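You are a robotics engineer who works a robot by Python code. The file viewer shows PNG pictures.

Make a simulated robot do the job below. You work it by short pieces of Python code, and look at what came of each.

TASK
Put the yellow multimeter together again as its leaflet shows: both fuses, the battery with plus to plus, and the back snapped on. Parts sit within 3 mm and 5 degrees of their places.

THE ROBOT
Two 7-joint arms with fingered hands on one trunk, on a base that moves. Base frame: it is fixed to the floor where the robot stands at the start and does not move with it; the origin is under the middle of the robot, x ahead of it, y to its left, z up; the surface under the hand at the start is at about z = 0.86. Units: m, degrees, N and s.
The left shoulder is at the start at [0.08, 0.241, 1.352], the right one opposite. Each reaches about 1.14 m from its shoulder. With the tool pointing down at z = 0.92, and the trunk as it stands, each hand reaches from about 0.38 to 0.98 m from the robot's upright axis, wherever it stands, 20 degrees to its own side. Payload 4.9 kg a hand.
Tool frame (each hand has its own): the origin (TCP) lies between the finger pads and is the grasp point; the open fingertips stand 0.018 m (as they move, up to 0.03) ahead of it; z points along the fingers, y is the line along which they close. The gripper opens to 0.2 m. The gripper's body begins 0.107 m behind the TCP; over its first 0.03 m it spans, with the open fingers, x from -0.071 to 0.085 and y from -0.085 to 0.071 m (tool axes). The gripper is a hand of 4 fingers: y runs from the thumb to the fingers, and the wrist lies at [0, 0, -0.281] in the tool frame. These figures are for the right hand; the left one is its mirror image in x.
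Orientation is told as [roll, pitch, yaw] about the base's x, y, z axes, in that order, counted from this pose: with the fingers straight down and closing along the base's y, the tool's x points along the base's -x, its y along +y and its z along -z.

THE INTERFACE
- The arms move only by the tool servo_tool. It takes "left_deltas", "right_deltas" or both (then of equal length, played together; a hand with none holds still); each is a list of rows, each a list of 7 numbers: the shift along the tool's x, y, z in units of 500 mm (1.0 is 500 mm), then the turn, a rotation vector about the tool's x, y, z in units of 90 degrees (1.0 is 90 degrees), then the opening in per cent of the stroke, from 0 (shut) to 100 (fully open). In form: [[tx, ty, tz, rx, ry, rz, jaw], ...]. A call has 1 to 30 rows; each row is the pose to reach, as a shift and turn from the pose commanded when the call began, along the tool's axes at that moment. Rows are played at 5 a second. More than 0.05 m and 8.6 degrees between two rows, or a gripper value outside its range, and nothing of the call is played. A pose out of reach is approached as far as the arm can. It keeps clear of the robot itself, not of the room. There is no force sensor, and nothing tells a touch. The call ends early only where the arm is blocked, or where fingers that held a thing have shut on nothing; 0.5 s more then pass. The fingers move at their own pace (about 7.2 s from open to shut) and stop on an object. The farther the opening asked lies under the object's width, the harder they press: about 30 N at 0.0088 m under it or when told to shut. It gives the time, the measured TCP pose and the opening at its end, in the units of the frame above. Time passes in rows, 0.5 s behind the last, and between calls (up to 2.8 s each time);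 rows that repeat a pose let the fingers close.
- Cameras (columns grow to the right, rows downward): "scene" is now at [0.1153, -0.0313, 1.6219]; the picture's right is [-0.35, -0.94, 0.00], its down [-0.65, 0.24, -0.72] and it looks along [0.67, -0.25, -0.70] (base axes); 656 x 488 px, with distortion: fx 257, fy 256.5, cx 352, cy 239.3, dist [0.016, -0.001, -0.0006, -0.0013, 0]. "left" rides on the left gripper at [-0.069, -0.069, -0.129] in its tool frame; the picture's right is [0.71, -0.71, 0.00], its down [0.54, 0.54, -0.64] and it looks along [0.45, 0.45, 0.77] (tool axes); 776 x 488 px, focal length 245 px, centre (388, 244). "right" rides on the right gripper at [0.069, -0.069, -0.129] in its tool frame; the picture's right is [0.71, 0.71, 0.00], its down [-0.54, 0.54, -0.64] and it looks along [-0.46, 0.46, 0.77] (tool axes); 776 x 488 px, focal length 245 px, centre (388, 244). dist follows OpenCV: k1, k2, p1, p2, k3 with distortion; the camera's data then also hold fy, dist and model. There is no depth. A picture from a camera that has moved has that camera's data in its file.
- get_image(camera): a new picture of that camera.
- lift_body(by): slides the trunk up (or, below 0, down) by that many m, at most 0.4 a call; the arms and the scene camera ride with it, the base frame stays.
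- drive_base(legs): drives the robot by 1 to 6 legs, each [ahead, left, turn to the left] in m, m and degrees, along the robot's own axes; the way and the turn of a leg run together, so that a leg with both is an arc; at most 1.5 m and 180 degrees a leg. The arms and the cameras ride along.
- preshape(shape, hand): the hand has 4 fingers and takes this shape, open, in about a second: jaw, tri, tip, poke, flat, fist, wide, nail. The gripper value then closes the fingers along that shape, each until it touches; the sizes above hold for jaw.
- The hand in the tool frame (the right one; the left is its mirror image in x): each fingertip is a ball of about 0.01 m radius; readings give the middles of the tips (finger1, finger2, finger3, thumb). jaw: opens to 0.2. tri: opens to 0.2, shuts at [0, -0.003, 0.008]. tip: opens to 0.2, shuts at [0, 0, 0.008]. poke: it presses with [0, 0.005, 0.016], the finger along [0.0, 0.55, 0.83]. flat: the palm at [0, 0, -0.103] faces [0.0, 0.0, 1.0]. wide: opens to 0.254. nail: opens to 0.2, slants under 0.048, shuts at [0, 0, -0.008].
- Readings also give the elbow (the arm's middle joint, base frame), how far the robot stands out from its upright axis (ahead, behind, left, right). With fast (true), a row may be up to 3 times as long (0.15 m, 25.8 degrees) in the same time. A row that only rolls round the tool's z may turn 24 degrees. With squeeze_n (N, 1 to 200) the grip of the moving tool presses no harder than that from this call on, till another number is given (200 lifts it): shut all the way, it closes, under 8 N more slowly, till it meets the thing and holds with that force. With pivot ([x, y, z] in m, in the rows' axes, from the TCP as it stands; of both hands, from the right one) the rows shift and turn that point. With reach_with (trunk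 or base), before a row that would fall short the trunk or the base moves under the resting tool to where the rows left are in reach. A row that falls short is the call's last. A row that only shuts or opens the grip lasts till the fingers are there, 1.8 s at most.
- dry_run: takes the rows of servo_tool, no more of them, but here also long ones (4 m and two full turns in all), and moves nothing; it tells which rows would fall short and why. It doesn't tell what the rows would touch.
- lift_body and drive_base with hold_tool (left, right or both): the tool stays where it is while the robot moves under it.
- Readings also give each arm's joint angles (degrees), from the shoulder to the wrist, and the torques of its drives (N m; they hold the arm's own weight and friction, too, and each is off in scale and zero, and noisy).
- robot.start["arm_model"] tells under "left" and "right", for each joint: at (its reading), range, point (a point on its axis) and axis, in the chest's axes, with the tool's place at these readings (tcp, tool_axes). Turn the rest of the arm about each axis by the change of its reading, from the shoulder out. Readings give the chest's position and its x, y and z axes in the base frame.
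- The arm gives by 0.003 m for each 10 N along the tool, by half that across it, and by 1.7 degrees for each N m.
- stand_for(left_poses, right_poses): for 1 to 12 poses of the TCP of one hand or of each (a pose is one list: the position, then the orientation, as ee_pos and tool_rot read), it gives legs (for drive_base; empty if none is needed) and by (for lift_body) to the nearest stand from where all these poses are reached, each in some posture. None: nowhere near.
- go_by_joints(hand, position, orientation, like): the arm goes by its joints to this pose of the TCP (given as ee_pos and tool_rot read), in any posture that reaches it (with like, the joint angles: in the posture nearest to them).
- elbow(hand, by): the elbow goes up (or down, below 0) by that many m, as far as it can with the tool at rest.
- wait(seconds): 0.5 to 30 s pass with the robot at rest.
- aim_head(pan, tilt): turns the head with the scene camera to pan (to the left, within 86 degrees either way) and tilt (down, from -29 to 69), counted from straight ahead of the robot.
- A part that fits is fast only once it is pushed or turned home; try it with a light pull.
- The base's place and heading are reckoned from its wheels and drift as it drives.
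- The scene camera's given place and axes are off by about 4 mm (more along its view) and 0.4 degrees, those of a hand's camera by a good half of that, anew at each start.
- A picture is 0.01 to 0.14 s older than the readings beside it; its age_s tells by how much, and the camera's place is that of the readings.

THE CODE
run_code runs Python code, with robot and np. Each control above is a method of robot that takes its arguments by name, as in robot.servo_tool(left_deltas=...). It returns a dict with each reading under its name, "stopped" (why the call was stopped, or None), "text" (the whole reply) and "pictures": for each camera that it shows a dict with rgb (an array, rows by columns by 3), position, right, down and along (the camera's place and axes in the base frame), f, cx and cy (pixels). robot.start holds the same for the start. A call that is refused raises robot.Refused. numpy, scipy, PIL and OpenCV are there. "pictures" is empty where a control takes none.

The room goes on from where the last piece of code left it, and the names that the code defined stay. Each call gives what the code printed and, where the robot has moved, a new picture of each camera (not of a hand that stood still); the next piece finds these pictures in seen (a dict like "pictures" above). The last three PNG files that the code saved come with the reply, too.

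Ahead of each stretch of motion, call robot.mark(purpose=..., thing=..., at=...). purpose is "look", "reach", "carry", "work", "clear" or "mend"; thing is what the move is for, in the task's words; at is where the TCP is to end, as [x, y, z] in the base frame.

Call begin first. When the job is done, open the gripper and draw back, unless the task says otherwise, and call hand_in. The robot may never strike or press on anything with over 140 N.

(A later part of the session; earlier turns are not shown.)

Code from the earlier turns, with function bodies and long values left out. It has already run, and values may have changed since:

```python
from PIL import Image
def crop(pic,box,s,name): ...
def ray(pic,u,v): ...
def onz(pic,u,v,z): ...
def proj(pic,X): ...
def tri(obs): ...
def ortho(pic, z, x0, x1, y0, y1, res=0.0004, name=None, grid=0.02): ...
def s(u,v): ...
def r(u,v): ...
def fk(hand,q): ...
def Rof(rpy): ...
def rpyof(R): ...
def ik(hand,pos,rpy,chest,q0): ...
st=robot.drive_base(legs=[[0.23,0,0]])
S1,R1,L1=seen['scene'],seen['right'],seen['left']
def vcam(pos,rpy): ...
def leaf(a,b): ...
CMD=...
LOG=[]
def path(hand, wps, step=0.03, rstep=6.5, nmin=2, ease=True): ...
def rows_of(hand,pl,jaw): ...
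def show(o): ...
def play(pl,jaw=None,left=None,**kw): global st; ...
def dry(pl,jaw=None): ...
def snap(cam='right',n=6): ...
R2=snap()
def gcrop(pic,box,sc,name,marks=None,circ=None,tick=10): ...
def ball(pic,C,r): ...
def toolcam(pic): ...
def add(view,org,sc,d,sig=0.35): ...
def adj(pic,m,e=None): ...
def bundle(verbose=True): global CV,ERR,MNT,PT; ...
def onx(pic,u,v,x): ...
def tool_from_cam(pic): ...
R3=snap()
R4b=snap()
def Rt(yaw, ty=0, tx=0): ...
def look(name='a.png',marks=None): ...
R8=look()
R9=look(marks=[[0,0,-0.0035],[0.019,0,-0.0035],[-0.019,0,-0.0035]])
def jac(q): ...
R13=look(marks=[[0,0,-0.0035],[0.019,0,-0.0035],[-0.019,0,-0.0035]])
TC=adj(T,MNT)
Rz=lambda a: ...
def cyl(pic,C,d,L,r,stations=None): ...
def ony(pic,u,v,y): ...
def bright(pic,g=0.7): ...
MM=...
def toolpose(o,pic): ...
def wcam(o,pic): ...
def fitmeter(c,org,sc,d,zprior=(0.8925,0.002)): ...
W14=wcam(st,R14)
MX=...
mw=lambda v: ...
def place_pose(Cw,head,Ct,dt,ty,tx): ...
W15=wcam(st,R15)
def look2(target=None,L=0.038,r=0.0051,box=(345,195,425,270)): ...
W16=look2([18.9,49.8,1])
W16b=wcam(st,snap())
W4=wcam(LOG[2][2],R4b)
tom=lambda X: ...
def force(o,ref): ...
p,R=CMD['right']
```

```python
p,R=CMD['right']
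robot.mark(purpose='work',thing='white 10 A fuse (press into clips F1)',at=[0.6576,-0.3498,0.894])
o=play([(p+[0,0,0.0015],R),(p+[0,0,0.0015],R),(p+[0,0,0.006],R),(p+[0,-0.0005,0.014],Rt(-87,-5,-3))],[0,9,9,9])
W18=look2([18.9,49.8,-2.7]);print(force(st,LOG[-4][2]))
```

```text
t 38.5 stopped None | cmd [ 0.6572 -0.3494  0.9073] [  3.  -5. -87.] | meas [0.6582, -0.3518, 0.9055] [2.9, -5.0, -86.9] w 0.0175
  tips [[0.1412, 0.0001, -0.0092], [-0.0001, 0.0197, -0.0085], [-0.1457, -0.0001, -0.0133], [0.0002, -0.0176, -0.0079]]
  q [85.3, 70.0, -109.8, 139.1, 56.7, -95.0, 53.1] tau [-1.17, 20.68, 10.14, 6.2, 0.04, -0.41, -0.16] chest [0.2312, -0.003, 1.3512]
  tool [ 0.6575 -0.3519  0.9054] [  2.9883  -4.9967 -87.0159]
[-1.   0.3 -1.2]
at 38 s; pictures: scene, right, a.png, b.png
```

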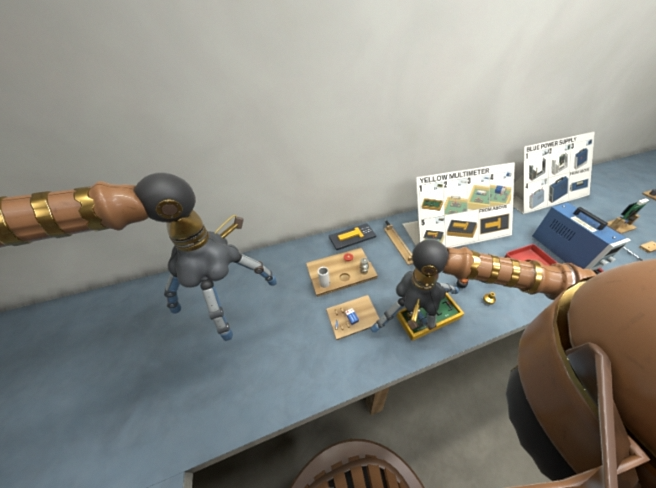

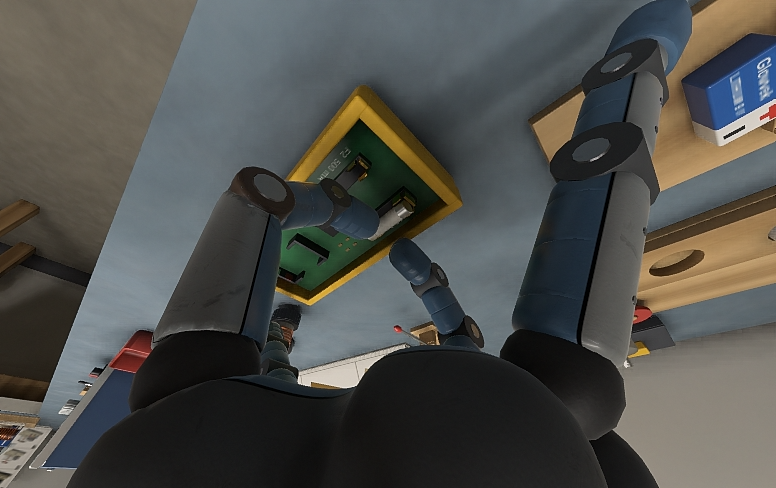

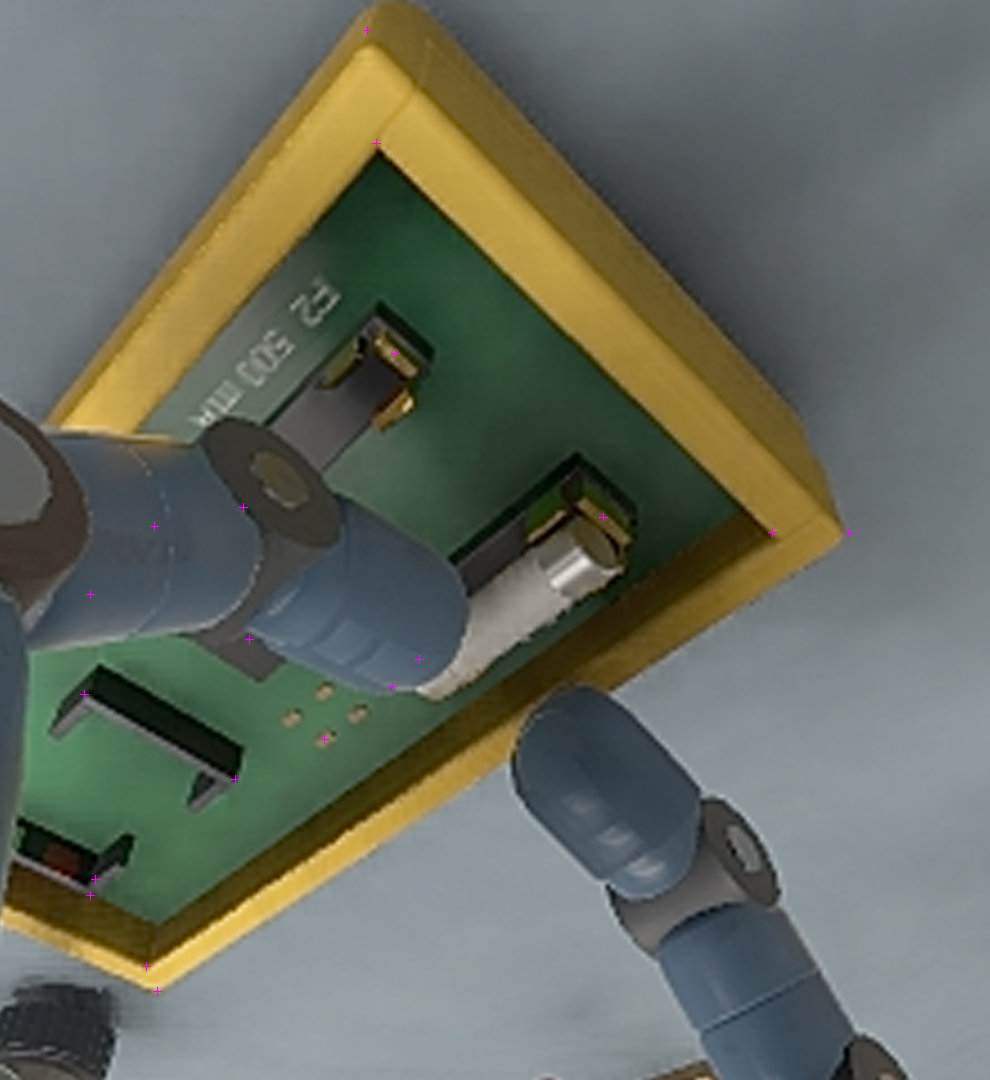

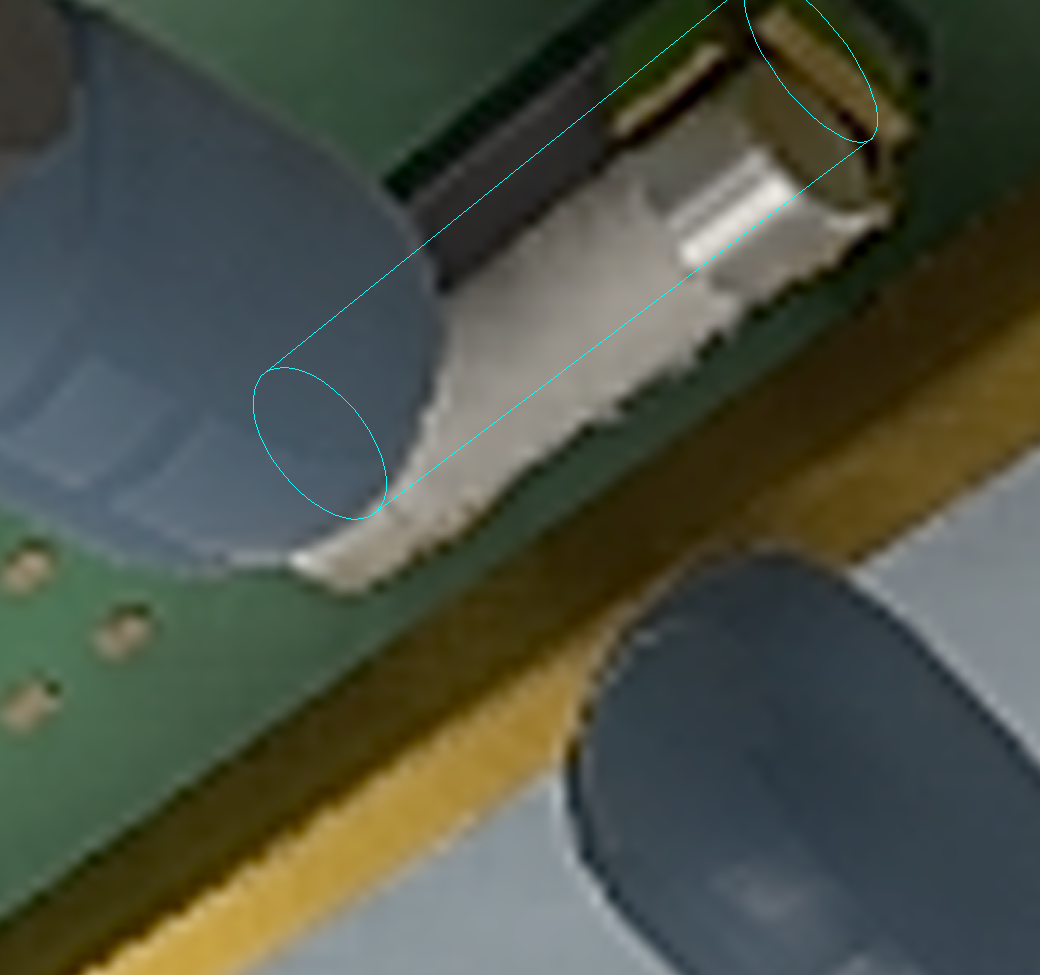

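```python
p,R=CMD['right'];p=p+[0,0.0016,0.0005];R=Rt(-86.6,-4.5,0)
o=play([(p,R),(p,R),(p,R)],0,squeeze_n=20)
REF=st
W19=look2([18.9,49.8,3])
```

```text
t 39.6 stopped None | cmd [ 0.6572 -0.3478  0.9078] [  0.   -4.5 -86.6] | meas [0.6575, -0.3506, 0.908] [-0.2, -4.5, -86.7] w 0.0002
  tips [[0.1433, 0.0, -0.0106], [0.0002, 0.0076, -0.009], [-0.145, -0.0003, -0.0124], [0.0, -0.0074, -0.0091]]
  q [83.5, 70.0, -108.3, 137.3, 60.4, -96.5, 52.8] tau [-0.72, 21.05, 9.88, 6.03, 0.08, -0.34, -0.19] chest [0.2308, -0.003, 1.3513]
  tool [ 0.657  -0.3497  0.9071] [ -0.2024  -4.4997 -86.7313]
at 40 s; pictures: scene, right, a.png, b.png
```

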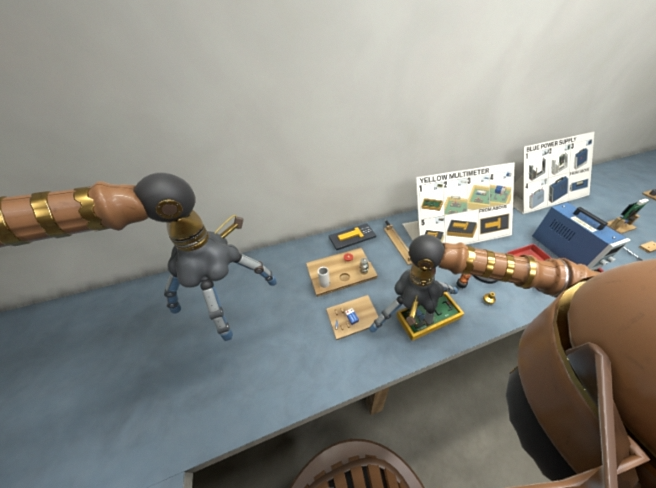

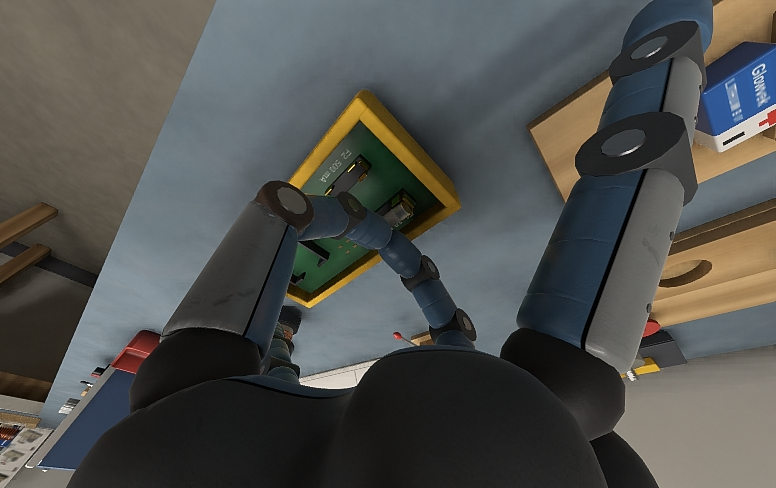

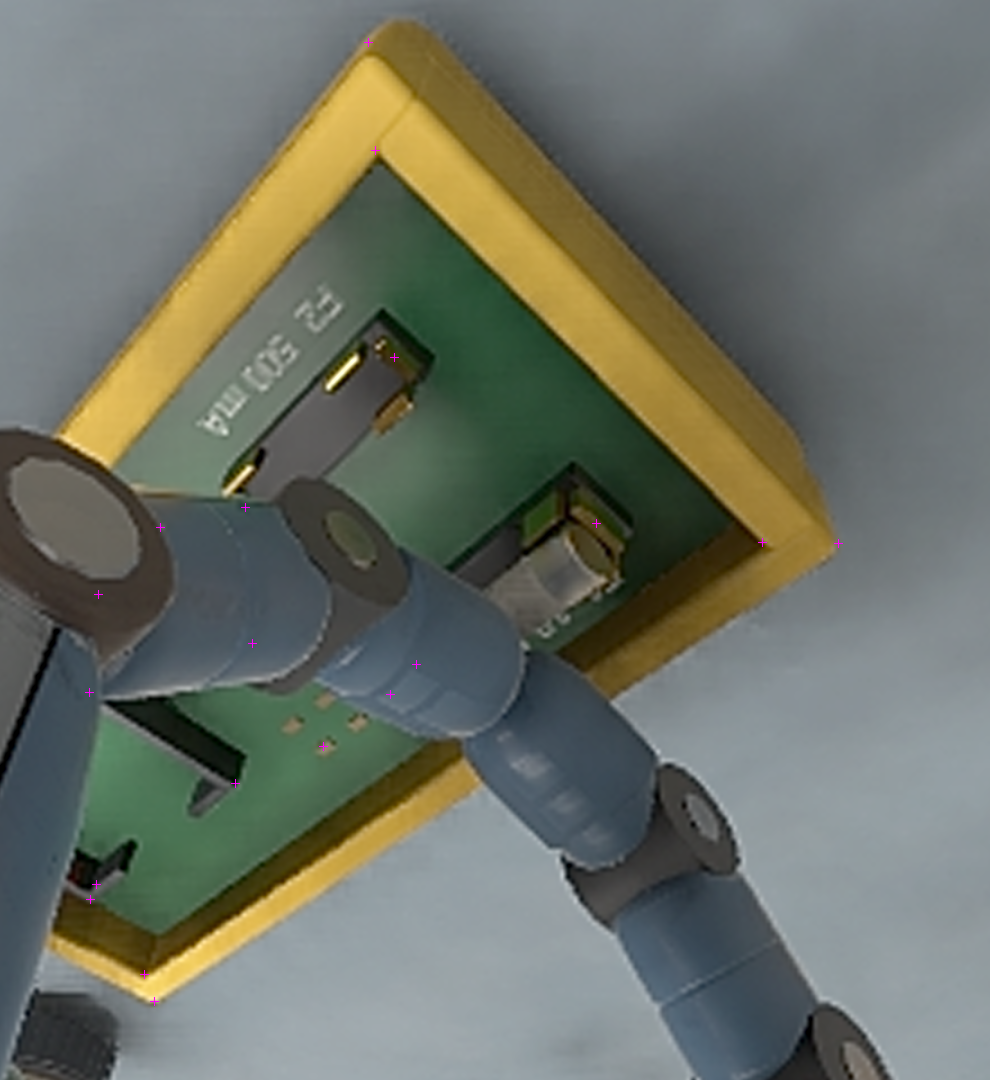

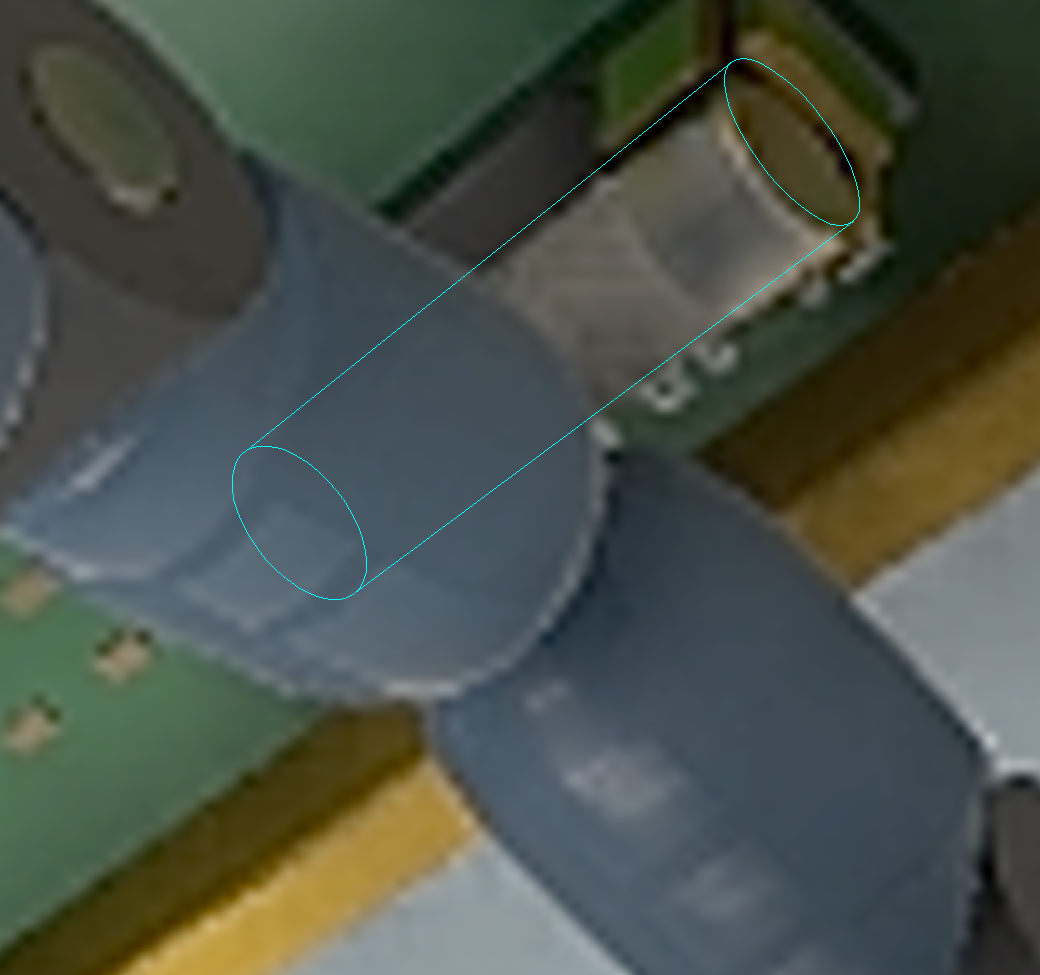

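```python
p,R=CMD['right']
o=play([(np.array([p[0],p[1]-0.0003,z]),R) for z in (0.904,0.9005,0.8975,0.895,0.893)])
W20=look2([18.9,49.8,-2.7]);print(force(st,REF))
```

```text
t 41.1 stopped None | cmd [ 0.6572 -0.3481  0.893 ] [  0.   -4.5 -86.6] | meas [0.6574, -0.3489, 0.8958] [-0.1, -4.5, -86.7] w 0.0002
  tips [[0.1294, 0.0009, -0.0011], [-0.0008, 0.0089, -0.0104], [-0.1305, -0.0004, -0.0021], [0.0005, -0.0059, -0.0094]]
  q [83.7, 69.3, -109.6, 136.5, 59.0, -95.8, 52.4] tau [-0.88, 18.35, 5.53, 4.25, 0.58, -0.03, -0.15] chest [0.231, -0.0023, 1.3521]
  tool [ 0.657  -0.3489  0.8956] [ -0.0533  -4.492  -86.7703]
[ 0.8 -1.1 12.8]
at 41 s; pictures: scene, right, a.png, b.png
```

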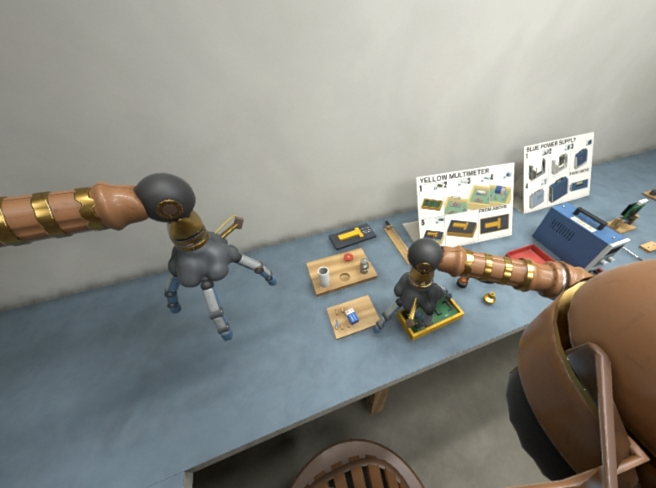

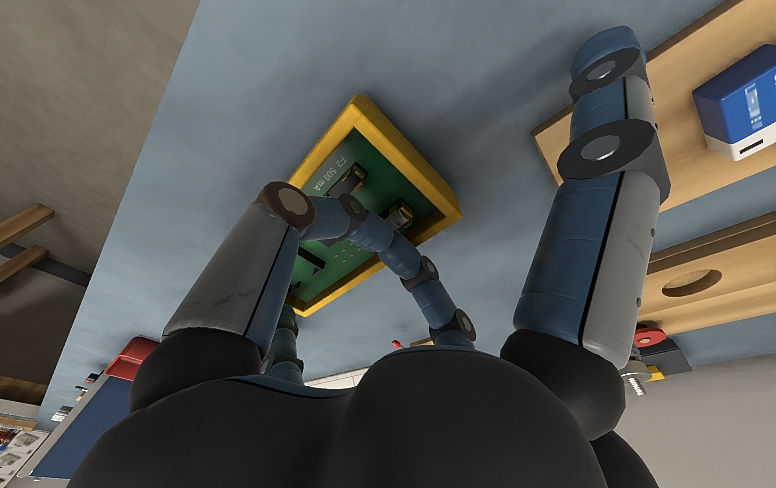

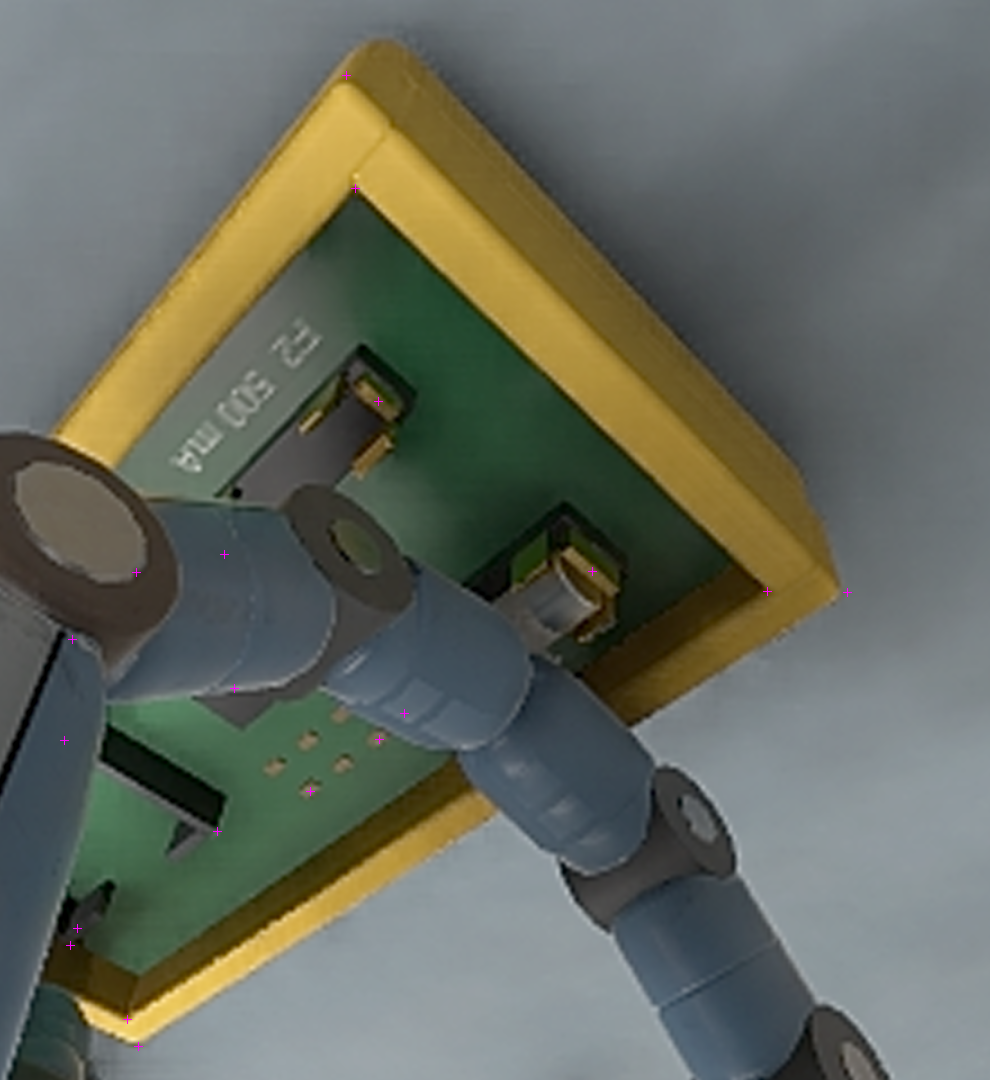

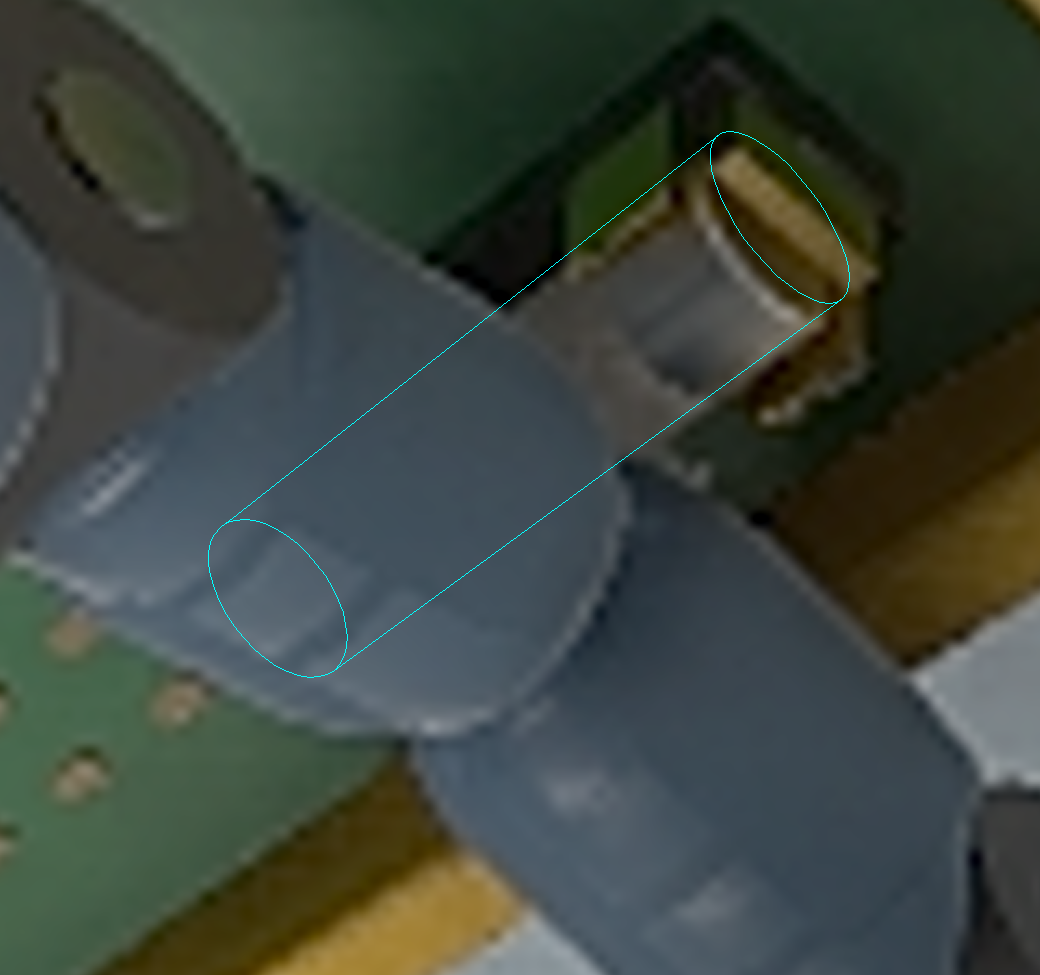

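```python
p,R=CMD['right']
o=play([(p+[0,-0.0004,-0.002],R),(p+[0,-0.0006,-0.004],R)])
W21=look2([18.9,49.8,-2.7]);print(force(st,REF))
```

```text
t 42.0 stopped None | cmd [ 0.6572 -0.3487  0.889 ] [  0.   -4.5 -86.6] | meas [0.6567, -0.3489, 0.8965] [0.1, -4.4, -86.7] w 0.0002
  tips [[0.1214, -0.0004, 0.0041], [-0.0008, 0.0089, -0.0104], [-0.1217, -0.0004, 0.0035], [0.0005, -0.0059, -0.0094]]
  q [83.7, 69.7, -109.9, 136.3, 59.0, -95.1, 52.4] tau [-0.23, 18.84, 3.72, 2.67, 0.47, -0.13, -0.15] chest [0.2292, -0.0012, 1.3514]
  tool [ 0.6573 -0.348   0.8953] [  0.0916  -4.4244 -86.7043]
[ 0.7  0.4 18.3]
at 42 s; pictures: scene, a.png, b.png
```

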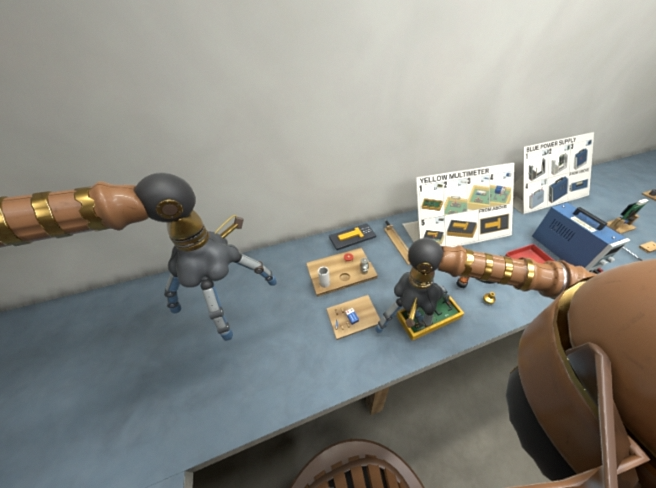

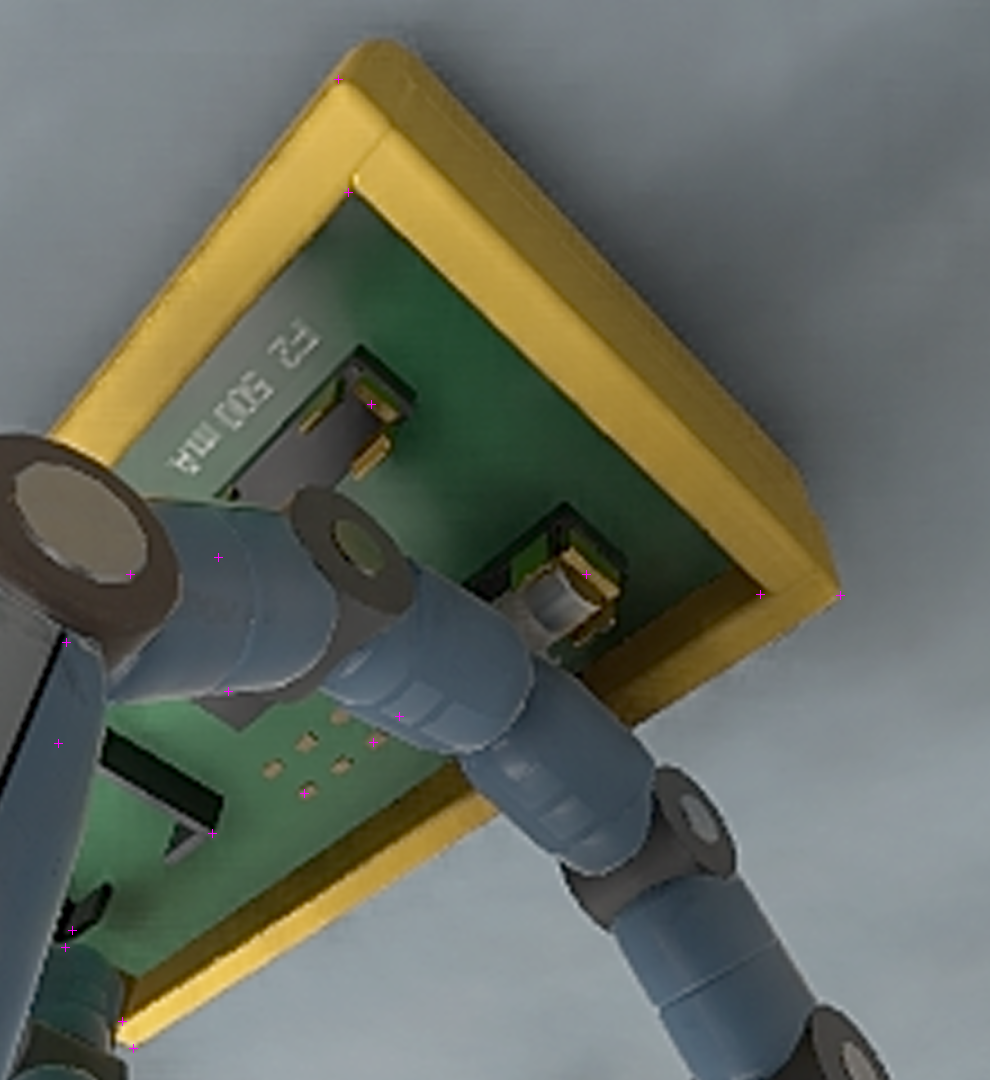

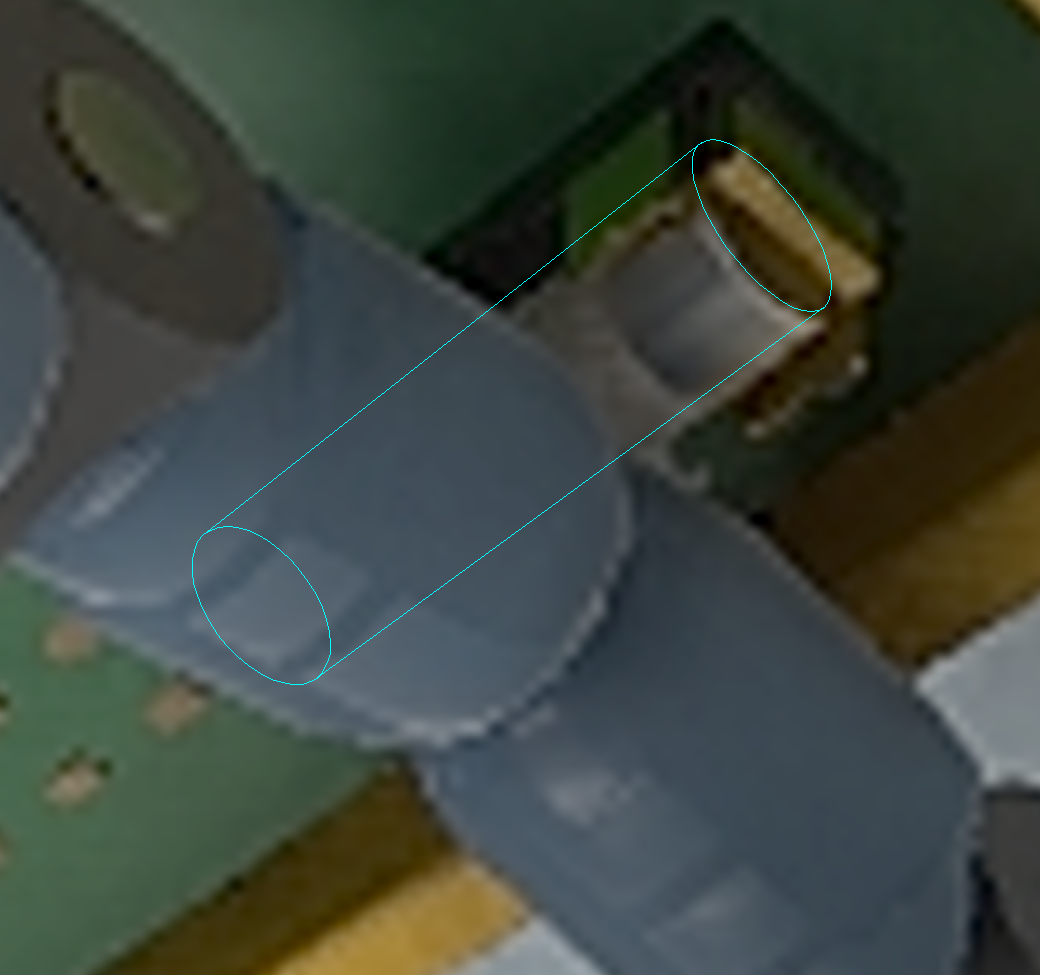

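```python
p,R=CMD['right']
robot.mark(purpose='clear',thing='white 10 A fuse',at=[0.662,-0.34,0.925])
o=play([(p+[0,0,0.005],R),(p+[0,0,0.012],R),(p+[0.001,0.002,0.022],R),(p+[0.003,0.006,0.031],Rt(-84,-4)),(p+[0.005,0.009,0.036],Rt(-80,-4))],[0,0,8,8,8])
W22=look2([18.9,49.8,-1.7],box=(335,165,425,250))
```

```text
t 43.5 stopped None | cmd [ 0.6622 -0.3397  0.925 ] [ -0.  -4. -80.] | meas [0.6619, -0.3395, 0.9266] [0.1, -4.0, -80.2] w 0.0164
  tips [[0.1451, -0.0001, -0.0131], [-0.0002, 0.0191, -0.0083], [-0.1461, -0.0005, -0.0127], [0.0005, -0.0179, -0.0085]]
  q [81.8, 71.7, -106.1, 138.5, 63.1, -96.4, 48.6] tau [-0.46, 21.45, 10.28, 5.79, 0.18, -0.46, -0.1] chest [0.2296, -0.0017, 1.351]
  tool [ 0.6619 -0.3396  0.9266] [  0.0745  -4.0142 -80.2537]
at 43 s; pictures: scene, right, a.png, b.png
```

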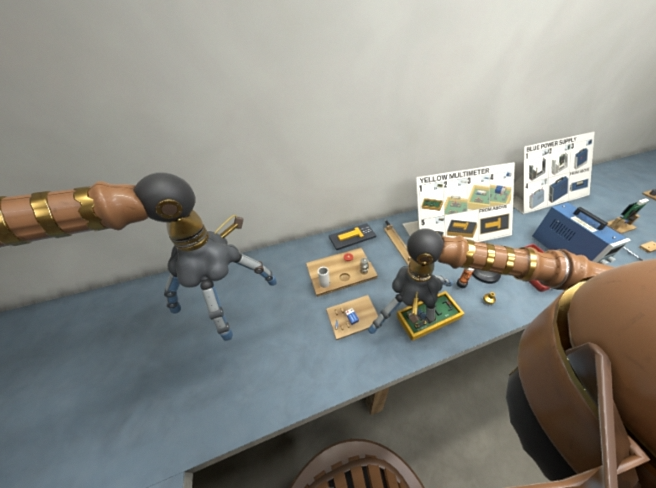

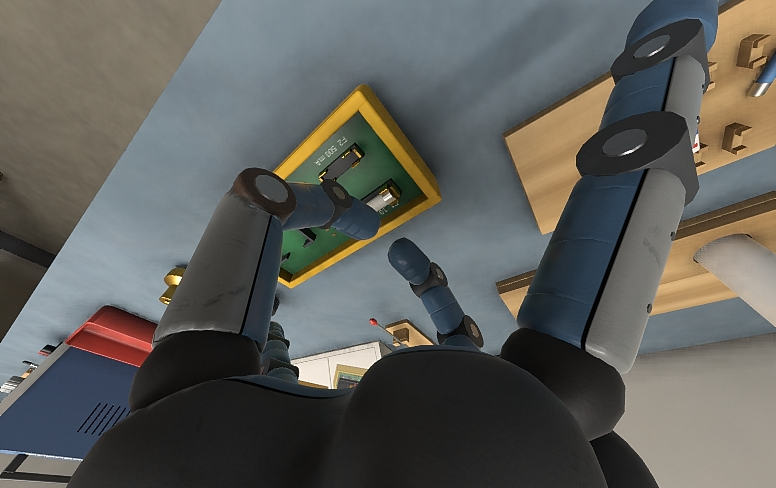

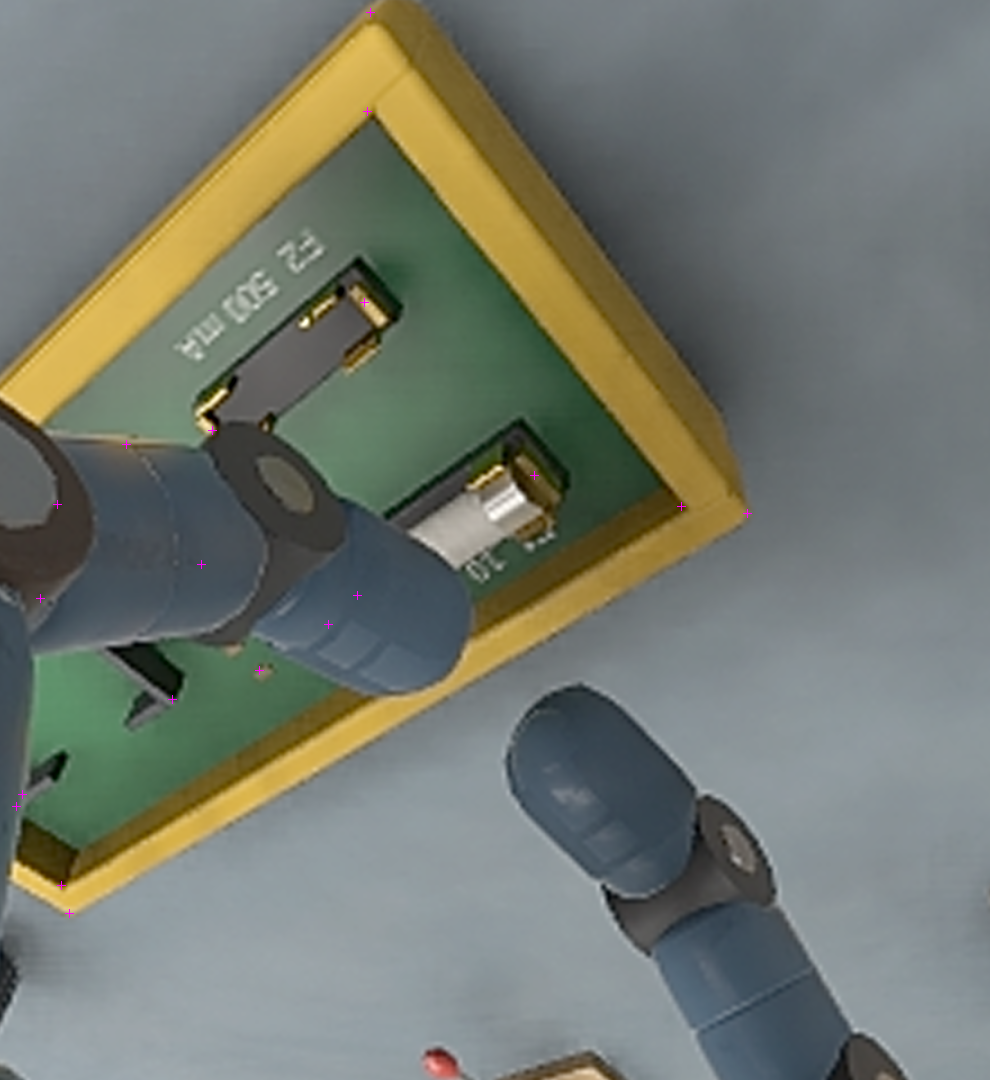

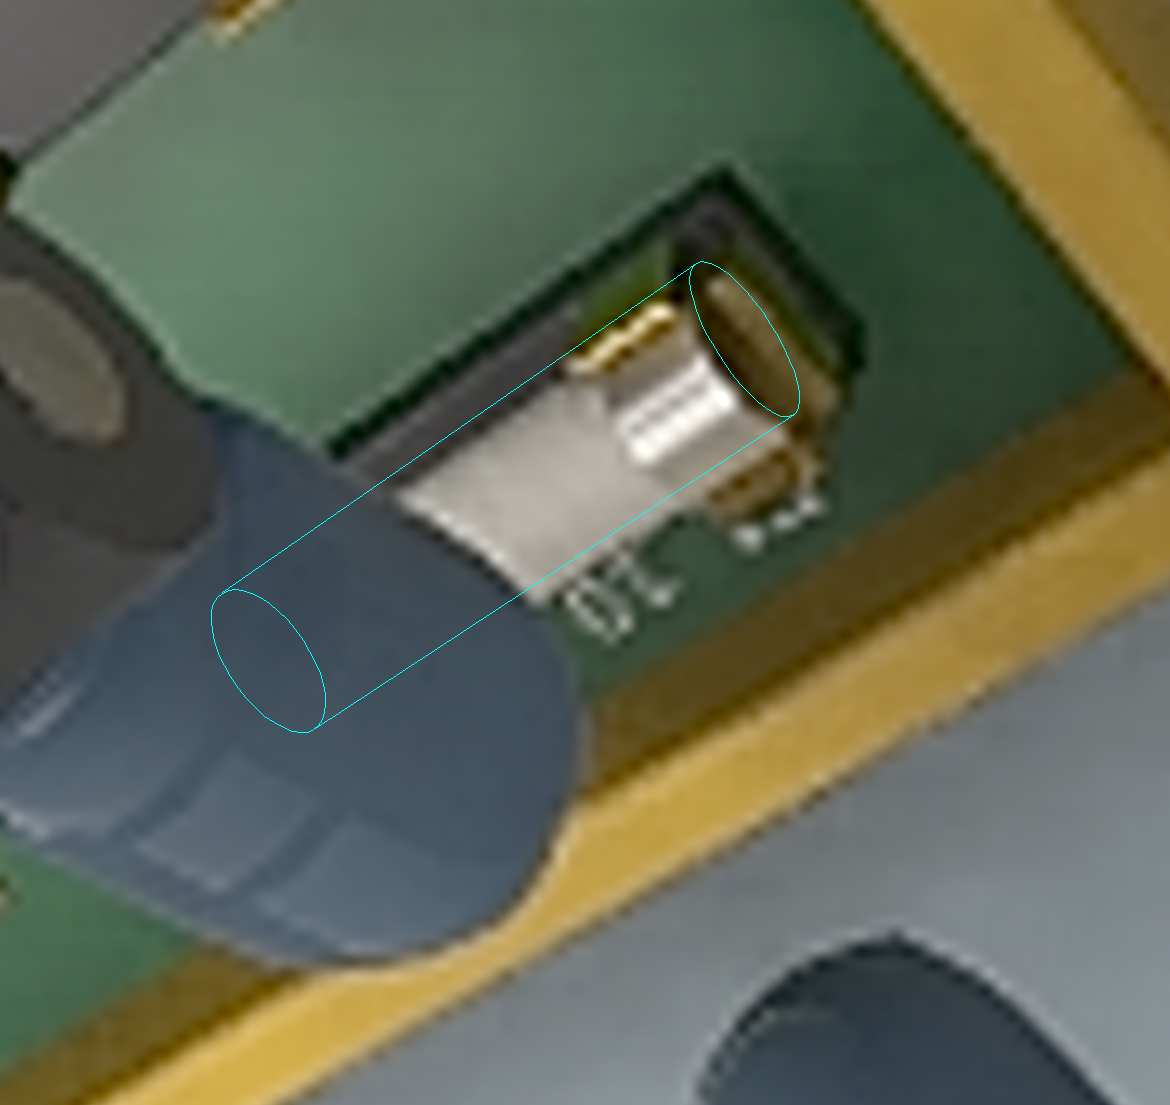

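```python
W3=wcam(LOG[1][2],R3);W8=wcam(LOG[7][2],R8);W2=wcam(LOG[0][2],R2)
for nm,ob in [('bNR',[(W3,340+243/5,110+66/5),(W4,335+233/5,115+69/5),(W22,504,136),(W14,508,114),(W2,340+259/5,75+53/5)]),('bFR',[(W4,335+55/5,115+677/5),(W22,542,234)]),('batp',[(W4,335+625/5,115+677/5),(W14,707,101),(W2,340+575/5,75+369/5)])]:
    print(nm,*tri(ob))
ZB=0.869
ims=[ortho(w,ZB+0.003,0.685,0.77,-0.19,-0.09,0.00017,None,0.01) for w in (W4,W3,W14,W22)]
Image.fromarray(np.vstack([np.hstack(ims[:2]),np.hstack(ims[2:])])).save('a.png')
gcrop(W4,(480,190,550,255),14,'b.png')
gcrop(W22,(680,10,776,160),7,'c.png')
```

```text
bNR [ 0.6753 -0.2475  0.8668] [0.0006, 0.0002, 0.0004, 0.0007, 0.0004]
bFR [ 0.7806 -0.2473  0.8723] [0.0003, 0.0003]
batp [ 0.7374 -0.1601  0.8875] [0.0008, 0.0017, 0.001]
at 43 s; pictures: a.png, b.png, c.png
```

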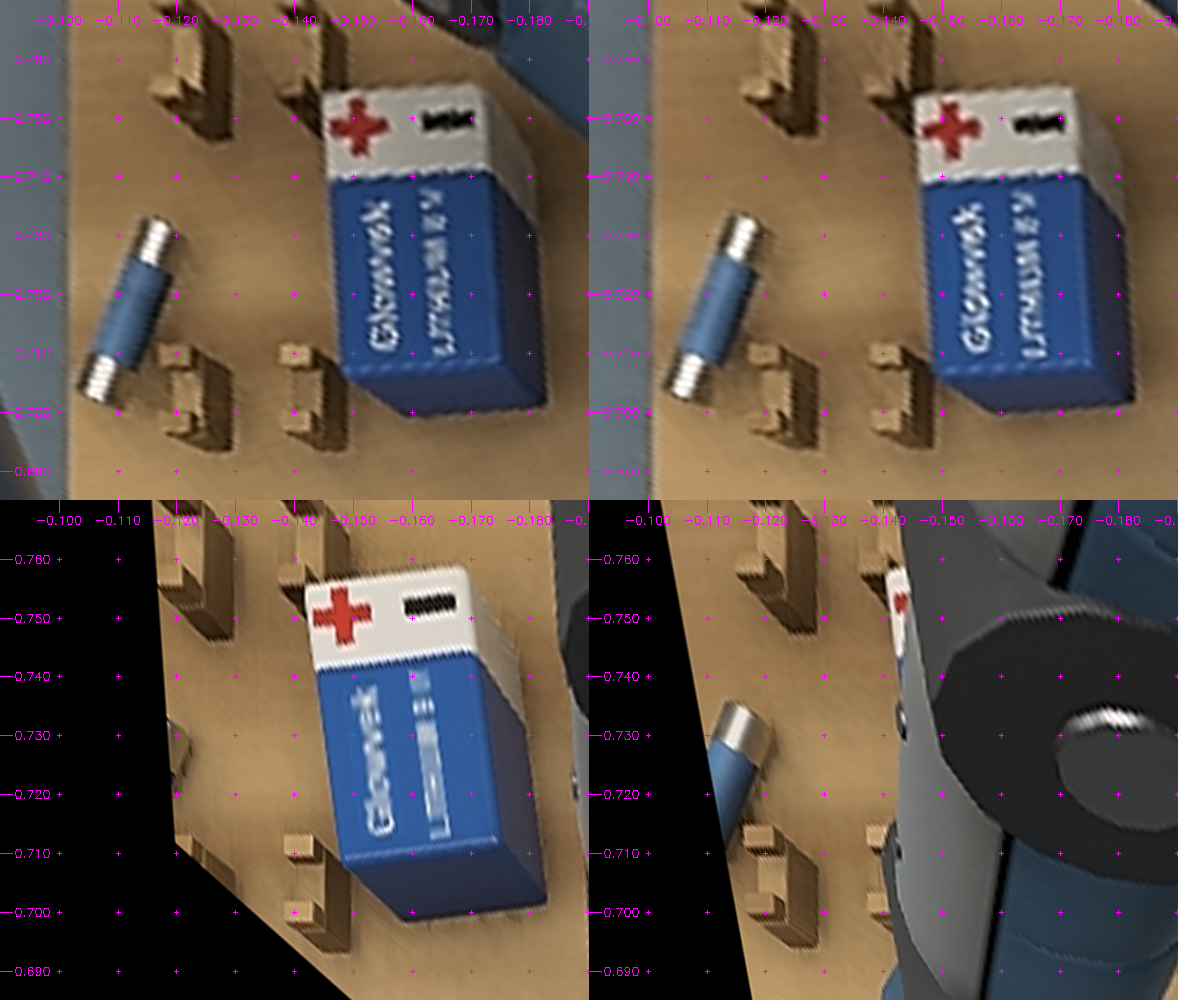

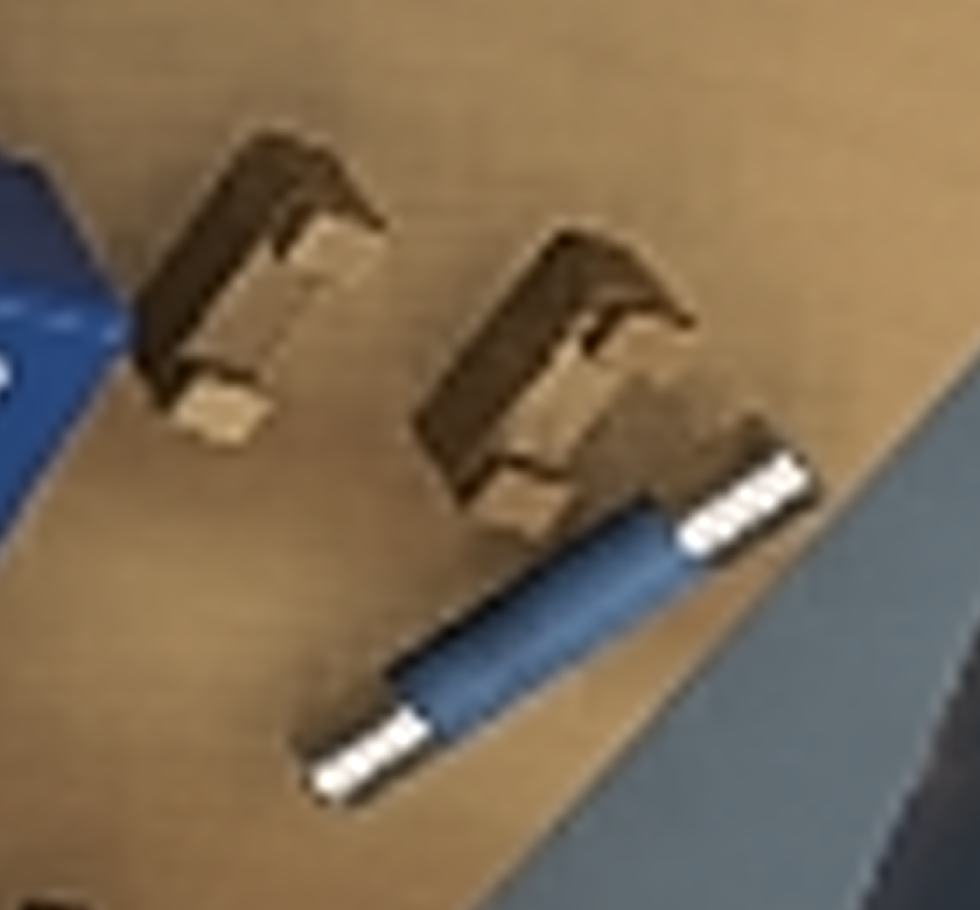

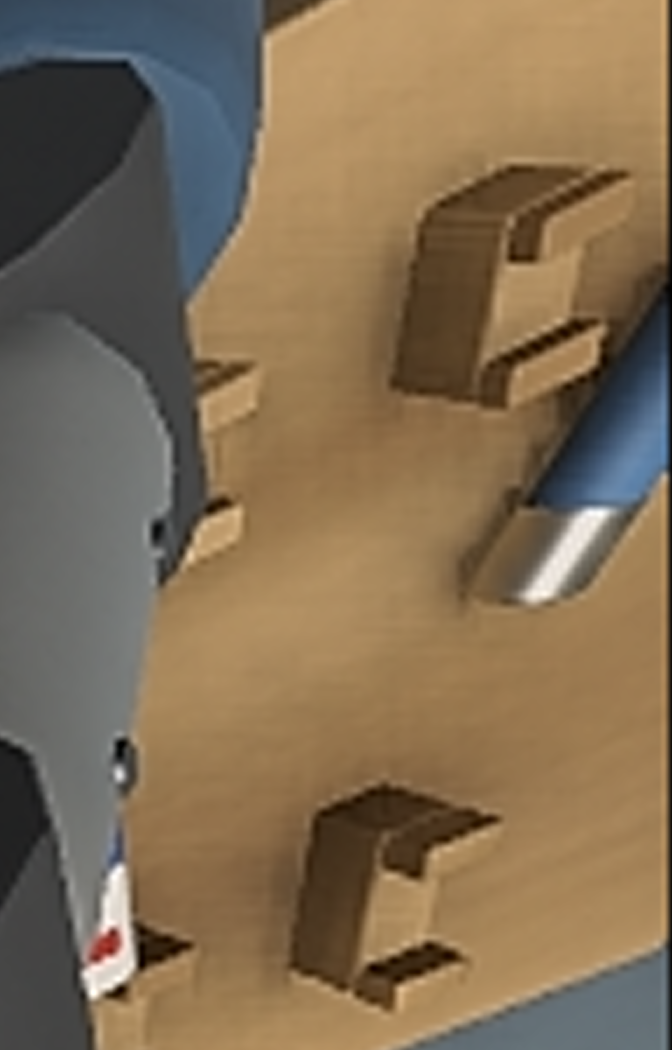

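```python
ZB=0.8682
a=lambda u,v:(W4,480+u/14,190+v/14); b=lambda u,v:(W22,680+u/7,10+v/7)
print('bottom',onz(*a(568,230),ZB),onz(*a(413,420),ZB),onz(*b(425,210),ZB),onz(*b(390,388),ZB),'near face left bottom',onz(*a(615,243),ZB),onz(*b(500,165),ZB))
for nm,ob in [('near lip top left',[a(697,322),b(633,172)]),('far lip in-left',[a(580,487),b(607,320)]),('far lip out-left',[a(543,540),b(598,365)]),('far lip out-right',[a(470,510),b(508,408)])]:
    print(nm,*tri(ob),[onz(*ob[0],ZB+h) for h in (0.008,0.010,0.012)])
print('far rest',onz(*b(315,820),ZB),onz(*b(290,968),ZB))
A=onz(*a(790,458),ZB+0.0032);B=onz(*a(318,772),ZB+0.0032);d=B-A;print('fuse',A,B,(A+B)/2,np.linalg.norm(d),np.degrees(np.arctan2(d[1],d[0])))
A=onz(*a(675,528),ZB+0.0032);B=onz(*a(412,708),ZB+0.0032);d=B-A;print('body',(A+B)/2,np.linalg.norm(d),np.degrees(np.arctan2(d[1],d[0])))
gcrop(W14,(620,30,730,140),9,'a.png')
W1=wcam(dict(right_ee_pos=[0.7774,-0.3971,1.1015],right_tool_rot=[0,0.2,0.1]),R1)
ortho(W14,ZB+0.0175,0.685,0.76,-0.2,-0.13,0.0001,'b.png',0.01)
print(onz(W4,335+1163/5,115+397/5,ZB),onz(W4,335+763/5,115+847/5,ZB))
```

```text
bottom [ 0.6948 -0.1259  0.8682] [ 0.7085 -0.1262  0.8682] [ 0.6964 -0.1257  0.8682] [ 0.7103 -0.1258  0.8682] near face left bottom [ 0.6947 -0.1228  0.8682] [ 0.696  -0.1216  0.8682]
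near lip top left [ 0.6913 -0.1281  0.8844] [0.0005, 0.0005] [array([ 0.6944, -0.1217,  0.8762]), array([ 0.6936, -0.1235,  0.8782]), array([ 0.6929, -0.1252,  0.8802])]
far lip in-left [ 0.7021 -0.1271  0.8842] [0.0003, 0.0003] [array([ 0.7057, -0.1206,  0.8762]), array([ 0.7048, -0.1223,  0.8782]), array([ 0.7039, -0.1241,  0.8802])]
far lip out-left [ 0.706  -0.1263  0.8835] [0.0002, 0.0002] [array([ 0.7095, -0.1202,  0.8762]), array([ 0.7086, -0.1219,  0.8782]), array([ 0.7076, -0.1237,  0.8802])]
far lip out-right [ 0.7051 -0.1321  0.8846] [0.0003, 0.0003] [array([ 0.7091, -0.1255,  0.8762]), array([ 0.7081, -0.1272,  0.8782]), array([ 0.7072, -0.1289,  0.8802])]
far rest [ 0.7517 -0.1255  0.8682] [ 0.7691 -0.1253  0.8682]
fuse [ 0.7023 -0.1062  0.8714] [ 0.7315 -0.1178  0.8714] [ 0.7169 -0.112   0.8714] 0.03140093825300149 -21.670387662617053
body [ 0.717  -0.1123  0.8714] 0.017726259478432933 -20.575070059613843
[ 0.6745 -0.0987  0.8682] [ 0.7838 -0.0976  0.8682]
at 43 s; pictures: a.png, b.png
```

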